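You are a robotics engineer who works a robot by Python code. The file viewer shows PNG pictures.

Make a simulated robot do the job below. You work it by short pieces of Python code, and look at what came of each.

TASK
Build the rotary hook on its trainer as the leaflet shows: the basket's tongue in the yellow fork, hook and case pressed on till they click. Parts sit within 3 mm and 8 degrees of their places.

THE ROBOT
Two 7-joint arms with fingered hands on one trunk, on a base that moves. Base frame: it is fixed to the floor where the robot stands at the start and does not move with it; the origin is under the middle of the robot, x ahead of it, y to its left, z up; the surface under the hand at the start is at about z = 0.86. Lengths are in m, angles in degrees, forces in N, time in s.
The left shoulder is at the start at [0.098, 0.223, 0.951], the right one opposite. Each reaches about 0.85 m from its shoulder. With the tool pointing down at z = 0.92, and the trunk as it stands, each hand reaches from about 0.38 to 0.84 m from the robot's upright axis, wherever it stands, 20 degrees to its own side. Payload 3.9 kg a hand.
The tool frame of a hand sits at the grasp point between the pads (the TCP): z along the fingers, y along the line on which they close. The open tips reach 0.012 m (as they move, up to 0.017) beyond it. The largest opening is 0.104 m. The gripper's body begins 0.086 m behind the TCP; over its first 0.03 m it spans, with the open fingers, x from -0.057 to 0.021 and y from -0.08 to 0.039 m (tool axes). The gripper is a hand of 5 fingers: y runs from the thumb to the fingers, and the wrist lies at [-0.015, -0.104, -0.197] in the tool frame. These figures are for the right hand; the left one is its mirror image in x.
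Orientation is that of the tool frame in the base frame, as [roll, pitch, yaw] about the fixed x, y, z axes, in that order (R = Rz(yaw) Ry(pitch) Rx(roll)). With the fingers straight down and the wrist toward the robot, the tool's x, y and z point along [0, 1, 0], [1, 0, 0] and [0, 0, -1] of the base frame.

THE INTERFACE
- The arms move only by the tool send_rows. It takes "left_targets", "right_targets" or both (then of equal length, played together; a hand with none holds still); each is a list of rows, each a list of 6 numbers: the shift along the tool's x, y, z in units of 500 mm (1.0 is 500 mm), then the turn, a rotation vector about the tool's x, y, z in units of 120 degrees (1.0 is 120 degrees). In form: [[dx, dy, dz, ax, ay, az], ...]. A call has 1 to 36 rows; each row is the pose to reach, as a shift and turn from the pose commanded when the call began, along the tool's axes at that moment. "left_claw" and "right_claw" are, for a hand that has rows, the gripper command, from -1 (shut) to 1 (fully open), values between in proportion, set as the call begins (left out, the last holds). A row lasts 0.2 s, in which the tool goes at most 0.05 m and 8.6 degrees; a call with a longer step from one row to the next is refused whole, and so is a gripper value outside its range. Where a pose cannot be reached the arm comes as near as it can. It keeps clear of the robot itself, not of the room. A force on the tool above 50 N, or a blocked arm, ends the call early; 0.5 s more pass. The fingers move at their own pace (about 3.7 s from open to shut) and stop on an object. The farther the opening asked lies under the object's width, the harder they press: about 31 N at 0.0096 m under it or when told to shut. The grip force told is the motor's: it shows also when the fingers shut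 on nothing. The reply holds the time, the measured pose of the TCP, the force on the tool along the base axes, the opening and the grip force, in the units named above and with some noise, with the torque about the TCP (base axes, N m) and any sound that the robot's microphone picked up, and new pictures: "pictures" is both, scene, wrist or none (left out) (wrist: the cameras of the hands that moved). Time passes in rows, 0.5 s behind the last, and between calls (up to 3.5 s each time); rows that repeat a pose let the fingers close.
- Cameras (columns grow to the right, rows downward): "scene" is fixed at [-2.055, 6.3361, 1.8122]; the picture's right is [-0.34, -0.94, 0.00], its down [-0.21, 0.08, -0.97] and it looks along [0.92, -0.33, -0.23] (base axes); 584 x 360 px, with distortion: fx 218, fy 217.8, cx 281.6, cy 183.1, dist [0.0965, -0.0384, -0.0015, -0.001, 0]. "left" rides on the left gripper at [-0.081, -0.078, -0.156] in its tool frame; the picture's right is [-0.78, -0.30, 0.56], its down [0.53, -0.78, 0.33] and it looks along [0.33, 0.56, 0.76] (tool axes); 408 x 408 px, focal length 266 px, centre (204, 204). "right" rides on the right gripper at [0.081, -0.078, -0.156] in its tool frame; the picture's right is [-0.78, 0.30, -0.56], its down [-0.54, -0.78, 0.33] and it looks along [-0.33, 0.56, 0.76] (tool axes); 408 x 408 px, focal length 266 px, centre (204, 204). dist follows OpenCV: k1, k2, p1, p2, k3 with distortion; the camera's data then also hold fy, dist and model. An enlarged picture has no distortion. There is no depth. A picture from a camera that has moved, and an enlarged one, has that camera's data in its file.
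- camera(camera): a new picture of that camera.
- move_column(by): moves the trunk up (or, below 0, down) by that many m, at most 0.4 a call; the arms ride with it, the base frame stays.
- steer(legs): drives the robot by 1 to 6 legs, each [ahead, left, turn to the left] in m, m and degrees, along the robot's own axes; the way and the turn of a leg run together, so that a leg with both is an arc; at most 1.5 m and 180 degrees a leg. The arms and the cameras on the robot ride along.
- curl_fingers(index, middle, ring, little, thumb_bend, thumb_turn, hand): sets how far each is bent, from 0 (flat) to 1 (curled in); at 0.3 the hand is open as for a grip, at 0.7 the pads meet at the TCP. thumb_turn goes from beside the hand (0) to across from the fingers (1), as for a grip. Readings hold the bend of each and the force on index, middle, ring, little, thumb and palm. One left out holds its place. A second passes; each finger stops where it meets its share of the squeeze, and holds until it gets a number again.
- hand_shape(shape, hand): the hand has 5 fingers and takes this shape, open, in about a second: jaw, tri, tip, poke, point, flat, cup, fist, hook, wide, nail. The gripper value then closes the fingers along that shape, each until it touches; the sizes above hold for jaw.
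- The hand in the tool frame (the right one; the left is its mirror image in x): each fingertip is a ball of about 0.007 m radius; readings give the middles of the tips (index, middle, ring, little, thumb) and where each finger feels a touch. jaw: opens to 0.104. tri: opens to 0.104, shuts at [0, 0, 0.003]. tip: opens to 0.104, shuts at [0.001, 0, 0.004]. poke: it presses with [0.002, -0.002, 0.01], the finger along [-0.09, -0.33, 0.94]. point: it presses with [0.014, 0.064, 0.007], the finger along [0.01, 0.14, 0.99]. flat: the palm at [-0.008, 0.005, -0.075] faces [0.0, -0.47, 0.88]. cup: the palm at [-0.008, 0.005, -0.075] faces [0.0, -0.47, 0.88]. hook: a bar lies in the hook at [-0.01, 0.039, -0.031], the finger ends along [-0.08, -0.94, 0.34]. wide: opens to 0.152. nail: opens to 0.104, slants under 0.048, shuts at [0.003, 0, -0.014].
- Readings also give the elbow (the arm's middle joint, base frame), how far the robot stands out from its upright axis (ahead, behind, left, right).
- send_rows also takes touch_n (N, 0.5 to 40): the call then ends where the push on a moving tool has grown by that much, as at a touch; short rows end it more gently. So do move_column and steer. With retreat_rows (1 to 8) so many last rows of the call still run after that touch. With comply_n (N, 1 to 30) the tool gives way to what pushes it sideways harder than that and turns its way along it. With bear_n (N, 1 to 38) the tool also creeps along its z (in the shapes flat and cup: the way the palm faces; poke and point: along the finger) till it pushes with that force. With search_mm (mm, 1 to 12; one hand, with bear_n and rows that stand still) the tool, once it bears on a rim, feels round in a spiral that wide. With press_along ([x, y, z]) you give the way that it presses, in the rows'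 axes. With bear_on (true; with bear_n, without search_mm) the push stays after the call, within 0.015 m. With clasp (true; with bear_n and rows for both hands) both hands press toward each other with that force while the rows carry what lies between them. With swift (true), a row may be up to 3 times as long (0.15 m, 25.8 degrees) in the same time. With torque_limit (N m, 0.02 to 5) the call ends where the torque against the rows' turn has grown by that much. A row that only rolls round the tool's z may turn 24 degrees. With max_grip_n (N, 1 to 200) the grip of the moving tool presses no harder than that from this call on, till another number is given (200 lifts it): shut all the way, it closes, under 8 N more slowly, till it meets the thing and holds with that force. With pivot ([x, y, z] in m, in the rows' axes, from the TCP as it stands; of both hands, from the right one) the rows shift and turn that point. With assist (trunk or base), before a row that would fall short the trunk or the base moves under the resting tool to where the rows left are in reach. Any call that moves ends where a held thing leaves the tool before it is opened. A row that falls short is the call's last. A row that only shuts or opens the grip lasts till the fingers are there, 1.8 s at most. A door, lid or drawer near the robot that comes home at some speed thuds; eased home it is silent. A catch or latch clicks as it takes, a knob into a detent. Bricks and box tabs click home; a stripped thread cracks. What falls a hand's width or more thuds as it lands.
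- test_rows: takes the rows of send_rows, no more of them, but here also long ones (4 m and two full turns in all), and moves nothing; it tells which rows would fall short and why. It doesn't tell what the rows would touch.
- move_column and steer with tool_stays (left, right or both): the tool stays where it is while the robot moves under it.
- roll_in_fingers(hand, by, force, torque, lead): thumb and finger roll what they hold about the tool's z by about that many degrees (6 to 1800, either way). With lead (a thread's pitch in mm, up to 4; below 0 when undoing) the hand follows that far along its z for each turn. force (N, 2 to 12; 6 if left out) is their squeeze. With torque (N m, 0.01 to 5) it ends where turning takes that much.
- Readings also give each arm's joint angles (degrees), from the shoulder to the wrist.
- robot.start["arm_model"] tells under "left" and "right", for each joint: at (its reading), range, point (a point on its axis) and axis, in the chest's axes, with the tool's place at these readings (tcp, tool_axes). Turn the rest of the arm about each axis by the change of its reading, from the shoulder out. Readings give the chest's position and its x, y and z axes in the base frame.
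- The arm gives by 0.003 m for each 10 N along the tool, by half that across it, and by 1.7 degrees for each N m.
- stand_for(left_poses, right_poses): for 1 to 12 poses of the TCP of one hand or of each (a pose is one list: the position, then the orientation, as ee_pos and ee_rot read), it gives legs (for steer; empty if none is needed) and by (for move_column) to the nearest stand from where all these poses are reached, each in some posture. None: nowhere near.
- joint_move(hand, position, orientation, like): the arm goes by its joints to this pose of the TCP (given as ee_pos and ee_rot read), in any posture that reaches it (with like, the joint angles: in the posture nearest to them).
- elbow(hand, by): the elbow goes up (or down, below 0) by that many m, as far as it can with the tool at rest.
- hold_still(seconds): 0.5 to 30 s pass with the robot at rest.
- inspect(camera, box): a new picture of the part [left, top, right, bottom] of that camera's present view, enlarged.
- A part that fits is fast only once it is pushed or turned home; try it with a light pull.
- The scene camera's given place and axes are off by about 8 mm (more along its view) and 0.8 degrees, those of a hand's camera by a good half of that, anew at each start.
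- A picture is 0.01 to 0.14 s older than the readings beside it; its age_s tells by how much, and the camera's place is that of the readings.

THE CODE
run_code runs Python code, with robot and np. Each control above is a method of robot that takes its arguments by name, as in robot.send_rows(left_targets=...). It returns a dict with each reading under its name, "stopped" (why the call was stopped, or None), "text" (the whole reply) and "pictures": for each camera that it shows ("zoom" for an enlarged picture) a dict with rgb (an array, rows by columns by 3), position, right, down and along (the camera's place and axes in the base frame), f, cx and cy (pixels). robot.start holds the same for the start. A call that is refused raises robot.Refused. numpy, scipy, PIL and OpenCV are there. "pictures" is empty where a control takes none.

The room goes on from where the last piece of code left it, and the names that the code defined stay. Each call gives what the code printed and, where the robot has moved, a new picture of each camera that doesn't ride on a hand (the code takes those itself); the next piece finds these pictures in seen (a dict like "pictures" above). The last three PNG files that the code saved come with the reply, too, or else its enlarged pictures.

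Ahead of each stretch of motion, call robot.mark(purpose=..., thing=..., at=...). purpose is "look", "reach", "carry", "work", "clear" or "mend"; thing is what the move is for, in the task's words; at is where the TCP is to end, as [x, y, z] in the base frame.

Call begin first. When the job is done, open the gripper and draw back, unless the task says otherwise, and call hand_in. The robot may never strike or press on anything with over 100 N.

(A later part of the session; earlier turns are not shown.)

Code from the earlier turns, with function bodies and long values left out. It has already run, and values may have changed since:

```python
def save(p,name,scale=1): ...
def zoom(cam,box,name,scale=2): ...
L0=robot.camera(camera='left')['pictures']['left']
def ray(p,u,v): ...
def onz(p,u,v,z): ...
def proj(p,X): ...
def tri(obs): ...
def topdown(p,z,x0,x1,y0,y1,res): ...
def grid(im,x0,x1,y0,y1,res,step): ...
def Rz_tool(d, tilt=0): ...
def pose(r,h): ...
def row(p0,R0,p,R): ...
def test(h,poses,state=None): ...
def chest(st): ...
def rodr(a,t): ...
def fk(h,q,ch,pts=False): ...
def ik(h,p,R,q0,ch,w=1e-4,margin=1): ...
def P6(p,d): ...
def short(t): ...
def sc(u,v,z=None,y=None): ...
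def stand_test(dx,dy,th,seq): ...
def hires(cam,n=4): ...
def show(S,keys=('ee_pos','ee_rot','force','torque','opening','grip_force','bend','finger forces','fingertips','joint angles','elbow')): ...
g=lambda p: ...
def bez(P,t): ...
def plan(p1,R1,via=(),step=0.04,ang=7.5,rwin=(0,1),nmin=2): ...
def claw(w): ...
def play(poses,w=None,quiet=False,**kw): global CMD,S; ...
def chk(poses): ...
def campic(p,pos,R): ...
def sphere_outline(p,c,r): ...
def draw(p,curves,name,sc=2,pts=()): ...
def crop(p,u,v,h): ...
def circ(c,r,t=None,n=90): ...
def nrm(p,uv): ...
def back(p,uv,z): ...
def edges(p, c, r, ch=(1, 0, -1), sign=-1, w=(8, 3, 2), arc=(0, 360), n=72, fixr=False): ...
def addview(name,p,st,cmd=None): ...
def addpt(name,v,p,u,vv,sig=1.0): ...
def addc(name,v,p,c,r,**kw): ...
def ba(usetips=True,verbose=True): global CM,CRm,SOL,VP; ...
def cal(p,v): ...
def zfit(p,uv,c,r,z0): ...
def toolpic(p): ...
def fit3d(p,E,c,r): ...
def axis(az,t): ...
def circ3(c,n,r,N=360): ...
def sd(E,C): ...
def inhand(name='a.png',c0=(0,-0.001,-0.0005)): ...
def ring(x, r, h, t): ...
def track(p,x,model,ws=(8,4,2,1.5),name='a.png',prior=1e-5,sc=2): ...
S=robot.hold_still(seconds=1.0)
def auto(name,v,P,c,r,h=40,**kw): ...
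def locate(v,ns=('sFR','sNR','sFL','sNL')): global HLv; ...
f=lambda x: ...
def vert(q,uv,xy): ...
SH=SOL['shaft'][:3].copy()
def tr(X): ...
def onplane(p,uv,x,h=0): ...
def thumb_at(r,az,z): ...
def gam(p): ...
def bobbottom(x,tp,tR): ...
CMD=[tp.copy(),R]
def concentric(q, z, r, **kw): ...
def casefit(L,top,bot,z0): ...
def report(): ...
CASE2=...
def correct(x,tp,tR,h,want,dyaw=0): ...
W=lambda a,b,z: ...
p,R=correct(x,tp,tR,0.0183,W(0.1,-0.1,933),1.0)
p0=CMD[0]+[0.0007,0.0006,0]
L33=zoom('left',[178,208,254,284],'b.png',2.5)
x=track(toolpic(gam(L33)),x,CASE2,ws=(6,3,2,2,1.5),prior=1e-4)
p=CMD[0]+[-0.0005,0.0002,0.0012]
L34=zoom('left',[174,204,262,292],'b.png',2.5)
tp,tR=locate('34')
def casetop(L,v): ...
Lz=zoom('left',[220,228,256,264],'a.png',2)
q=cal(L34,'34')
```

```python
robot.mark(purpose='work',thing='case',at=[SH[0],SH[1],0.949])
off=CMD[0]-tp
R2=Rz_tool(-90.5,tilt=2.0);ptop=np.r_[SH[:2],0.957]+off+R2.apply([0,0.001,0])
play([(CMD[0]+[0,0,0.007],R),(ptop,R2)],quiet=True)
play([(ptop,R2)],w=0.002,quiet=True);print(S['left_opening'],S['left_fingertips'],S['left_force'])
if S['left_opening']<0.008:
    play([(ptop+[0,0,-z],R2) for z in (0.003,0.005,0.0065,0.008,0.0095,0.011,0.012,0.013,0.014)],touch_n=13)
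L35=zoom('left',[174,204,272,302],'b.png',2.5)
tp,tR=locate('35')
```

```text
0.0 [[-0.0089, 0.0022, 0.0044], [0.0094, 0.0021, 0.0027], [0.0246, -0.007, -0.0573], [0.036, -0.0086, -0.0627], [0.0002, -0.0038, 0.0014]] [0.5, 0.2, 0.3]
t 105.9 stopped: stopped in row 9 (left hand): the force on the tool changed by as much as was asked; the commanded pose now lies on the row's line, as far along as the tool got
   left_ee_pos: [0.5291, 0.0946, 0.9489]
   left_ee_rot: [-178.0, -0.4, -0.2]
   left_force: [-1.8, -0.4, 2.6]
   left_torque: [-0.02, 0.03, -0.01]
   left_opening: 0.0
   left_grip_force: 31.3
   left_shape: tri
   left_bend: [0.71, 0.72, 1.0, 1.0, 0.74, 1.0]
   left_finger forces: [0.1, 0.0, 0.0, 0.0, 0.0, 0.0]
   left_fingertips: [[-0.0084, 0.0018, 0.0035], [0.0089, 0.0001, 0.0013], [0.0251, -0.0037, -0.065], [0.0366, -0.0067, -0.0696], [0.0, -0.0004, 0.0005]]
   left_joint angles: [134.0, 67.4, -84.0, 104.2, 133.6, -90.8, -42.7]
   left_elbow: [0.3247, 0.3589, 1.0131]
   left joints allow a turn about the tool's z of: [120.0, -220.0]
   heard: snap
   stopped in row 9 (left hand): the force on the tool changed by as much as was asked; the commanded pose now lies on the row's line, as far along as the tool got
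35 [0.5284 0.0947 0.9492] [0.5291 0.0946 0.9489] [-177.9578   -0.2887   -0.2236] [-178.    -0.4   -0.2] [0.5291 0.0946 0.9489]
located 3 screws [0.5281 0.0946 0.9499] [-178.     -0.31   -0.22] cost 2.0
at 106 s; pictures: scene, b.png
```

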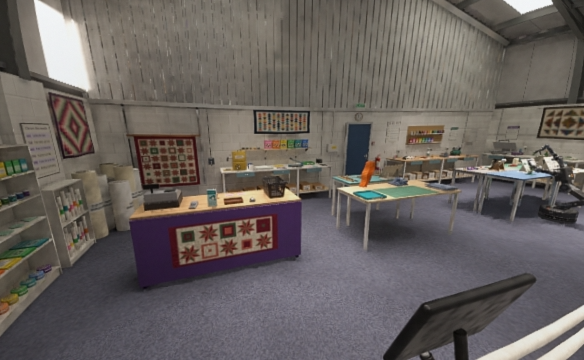

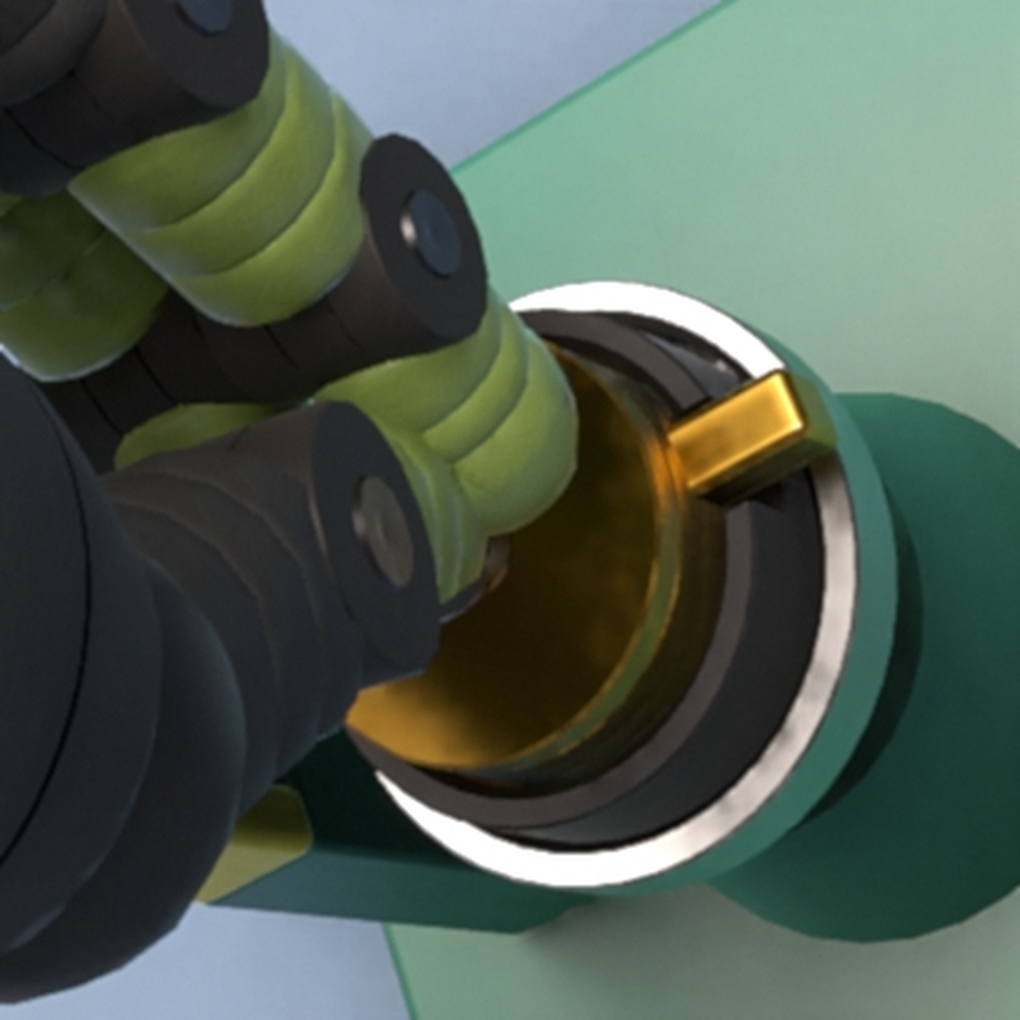

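```python
CMD=[tp.copy(),R2]
tgt=np.array([0.535,0.125,1.06])
robot.mark(purpose='clear',thing='case',at=list(tgt))
pl=plan(tgt,Rz_tool(-90.5),via=[tp+[0,0,0.06]],step=0.025)
print(chk(pl))
play(pl,w=0.104)
tp,tR=locate('36')
uv=proj(cal(L0,'36'),np.r_[SH[:2],0.925]+[0.008,0,0])[0]
L36=zoom('left',[uv[0]-40,uv[1]-40,uv[0]+40,uv[1]+40],'a.png',2.5)
save(hires('left',2),'b.png',1.2)
zs=zoom('scene',[518,165,538,178],'c.png')
```

```text
every row is in reach
t 108.4 stopped: None
   left_ee_pos: [0.5348, 0.1252, 1.0583]
   left_ee_rot: [-179.4, -0.2, -0.6]
   left_force: [-0.5, 0.2, -0.9]
   left_torque: [0.0, -0.01, 0.01]
   left_opening: 0.1015
   left_grip_force: 0.0
   left_shape: tri
   left_bend: [0.3, 0.3, 0.95, 0.96, 0.32, 0.97]
   left_finger forces: [0.0, 0.0, 0.0, 0.0, 0.1, 0.0]
   left_fingertips: [[-0.0075, 0.0581, 0.0028], [0.0088, 0.0585, 0.0038], [0.0254, -0.0073, -0.0553], [0.0357, -0.0078, -0.0626], [-0.0003, -0.0604, 0.0001]]
   left_joint angles: [141.8, 59.4, -78.9, 84.3, 138.0, -106.5, -42.1]
   left_elbow: [0.3503, 0.334, 1.0564]
   left joints allow a turn about the tool's z of: [20.0, -130.0]
36 [0.534  0.1243 1.058 ] [0.5348 0.1252 1.0583] [-179.4119   -0.2202   -0.6019] [-179.4   -0.2   -0.6] [0.535 0.125 1.06 ]
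located 4 screws [0.5347 0.1252 1.0584] [-179.39   -0.23   -0.65] cost 0.9
at 108 s; pictures: scene, a.png, b.png, c.png
```

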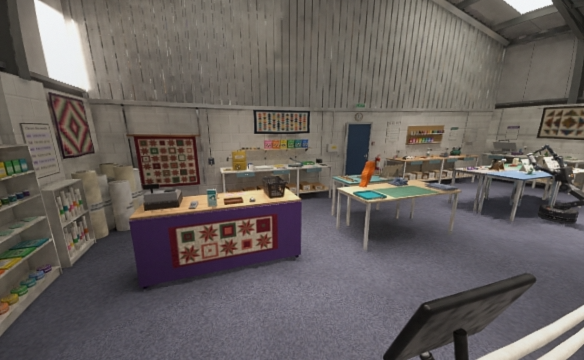

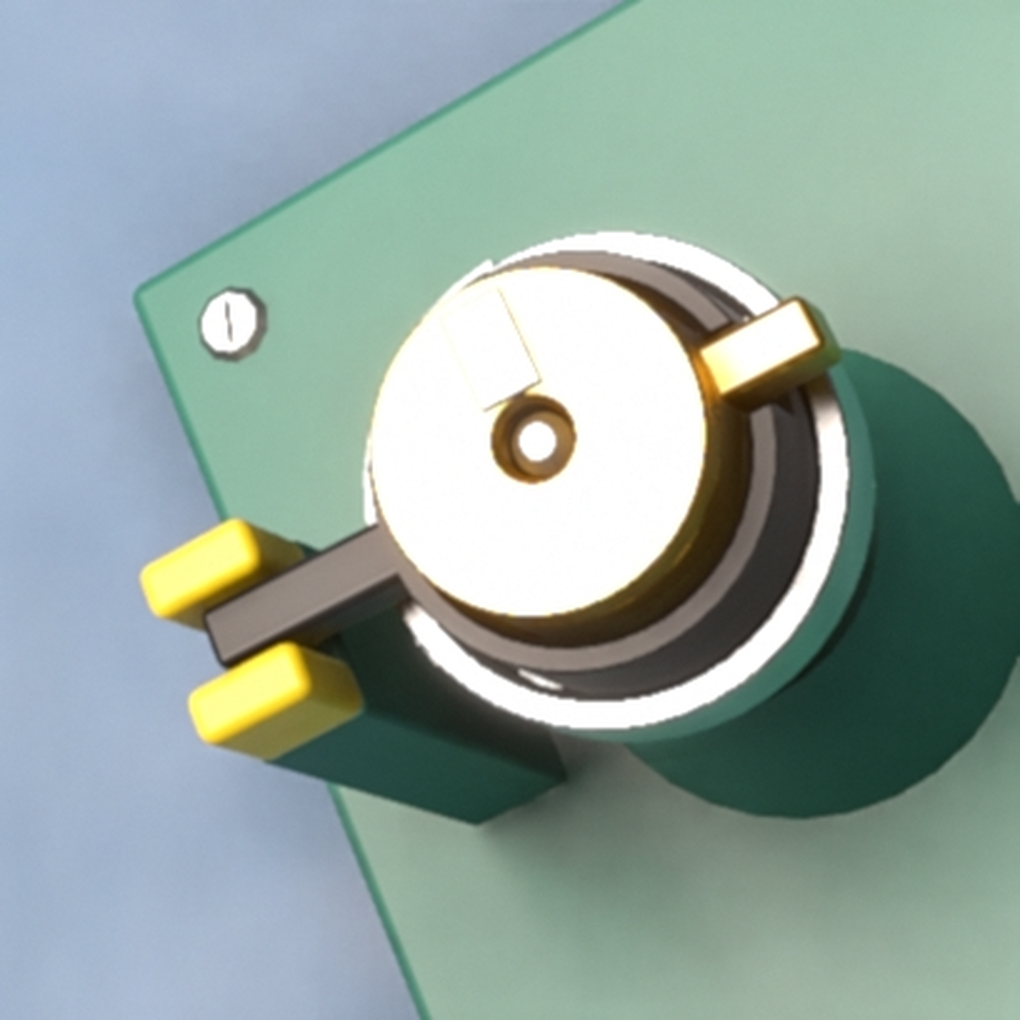

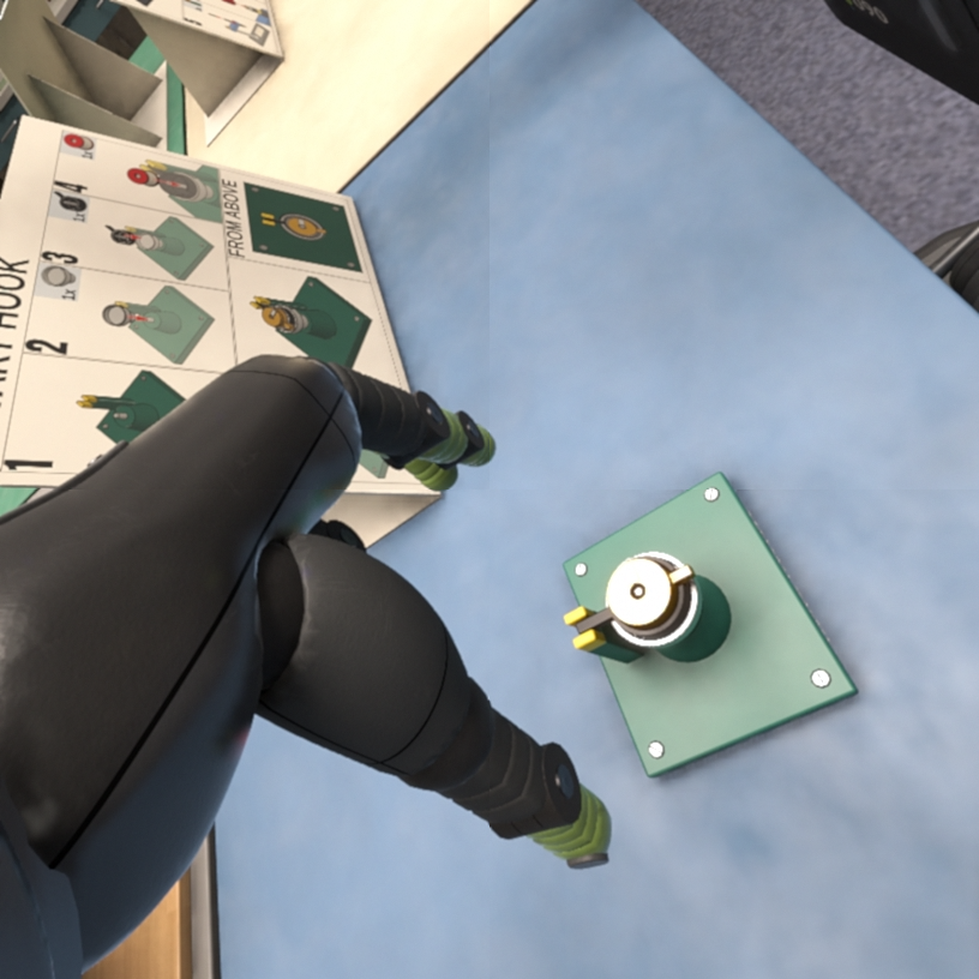

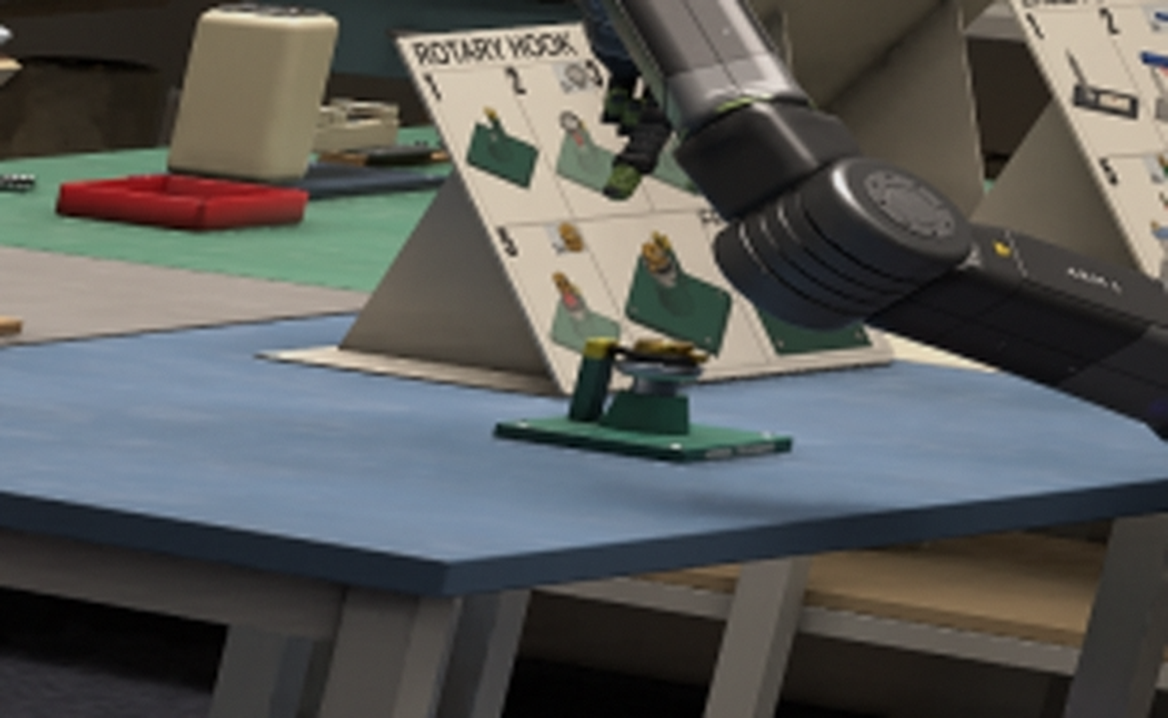

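```python
q=cal(L36,'36')
print('case',concentric(q,0.938,0.015,ch=(1,1,1),w=(6,3,2)))
print('post',concentric(q,0.9375,0.0016,ch=(0,0.5,1),w=(4,3,2)))
print('hook',concentric(q,0.9228,0.0225,ch=(1,1,1),w=(4,2),arc=(40,250)))
print('basket',concentric(q,0.9305,0.0188,ch=(1,1,1),w=(3,2),arc=(40,160),fixr=True))
for n,z,uv in [('tongue',0.9305,(214,640)),('lug',0.9325,(808,321)),('hook point',0.922,(491,261))]:
    X=tr(back(q,np.array(uv)/2.5,z)[0]);print(n,X,np.degrees(np.arctan2(X[1],X[0])))
print('expected: hook',(SOL['cone'][2]+0.0227)*1e3,'case top = basket rim +',18.5-11.7)
```

```text
case (array([ -0.1171,  -0.083 , 938.5668]), np.float64(15.16), array([  0.0347,  -0.2969, 938.    ]))
post (array([ -0.1126,  -0.0799, 937.6455]), np.float64(1.68), array([ -0.0738,  -0.1346, 937.5   ]))
hook (array([ -0.0096,  -0.0069, 923.5469]), np.float64(22.35), array([  0.1803,  -0.274 , 922.8   ]))
basket (array([ -0.2164,  -0.1532, 931.5081]), np.float64(18.73), array([  0.0464,  -0.5244, 930.5   ]))
tongue [ 37.3355  -0.7251 930.5   ] -1.112542719874055
lug [-24.5426  -0.0258 932.5   ] -179.93975515300352
hook point [  0.7751 -23.5284 922.    ] -88.11323696910243
expected: hook 923.133674539999 case top = basket rim + 6.800000000000001
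at 108 s; pictures: none, as the robot has not moved
```

Request:
hand_in()

```text
Handed in.
```

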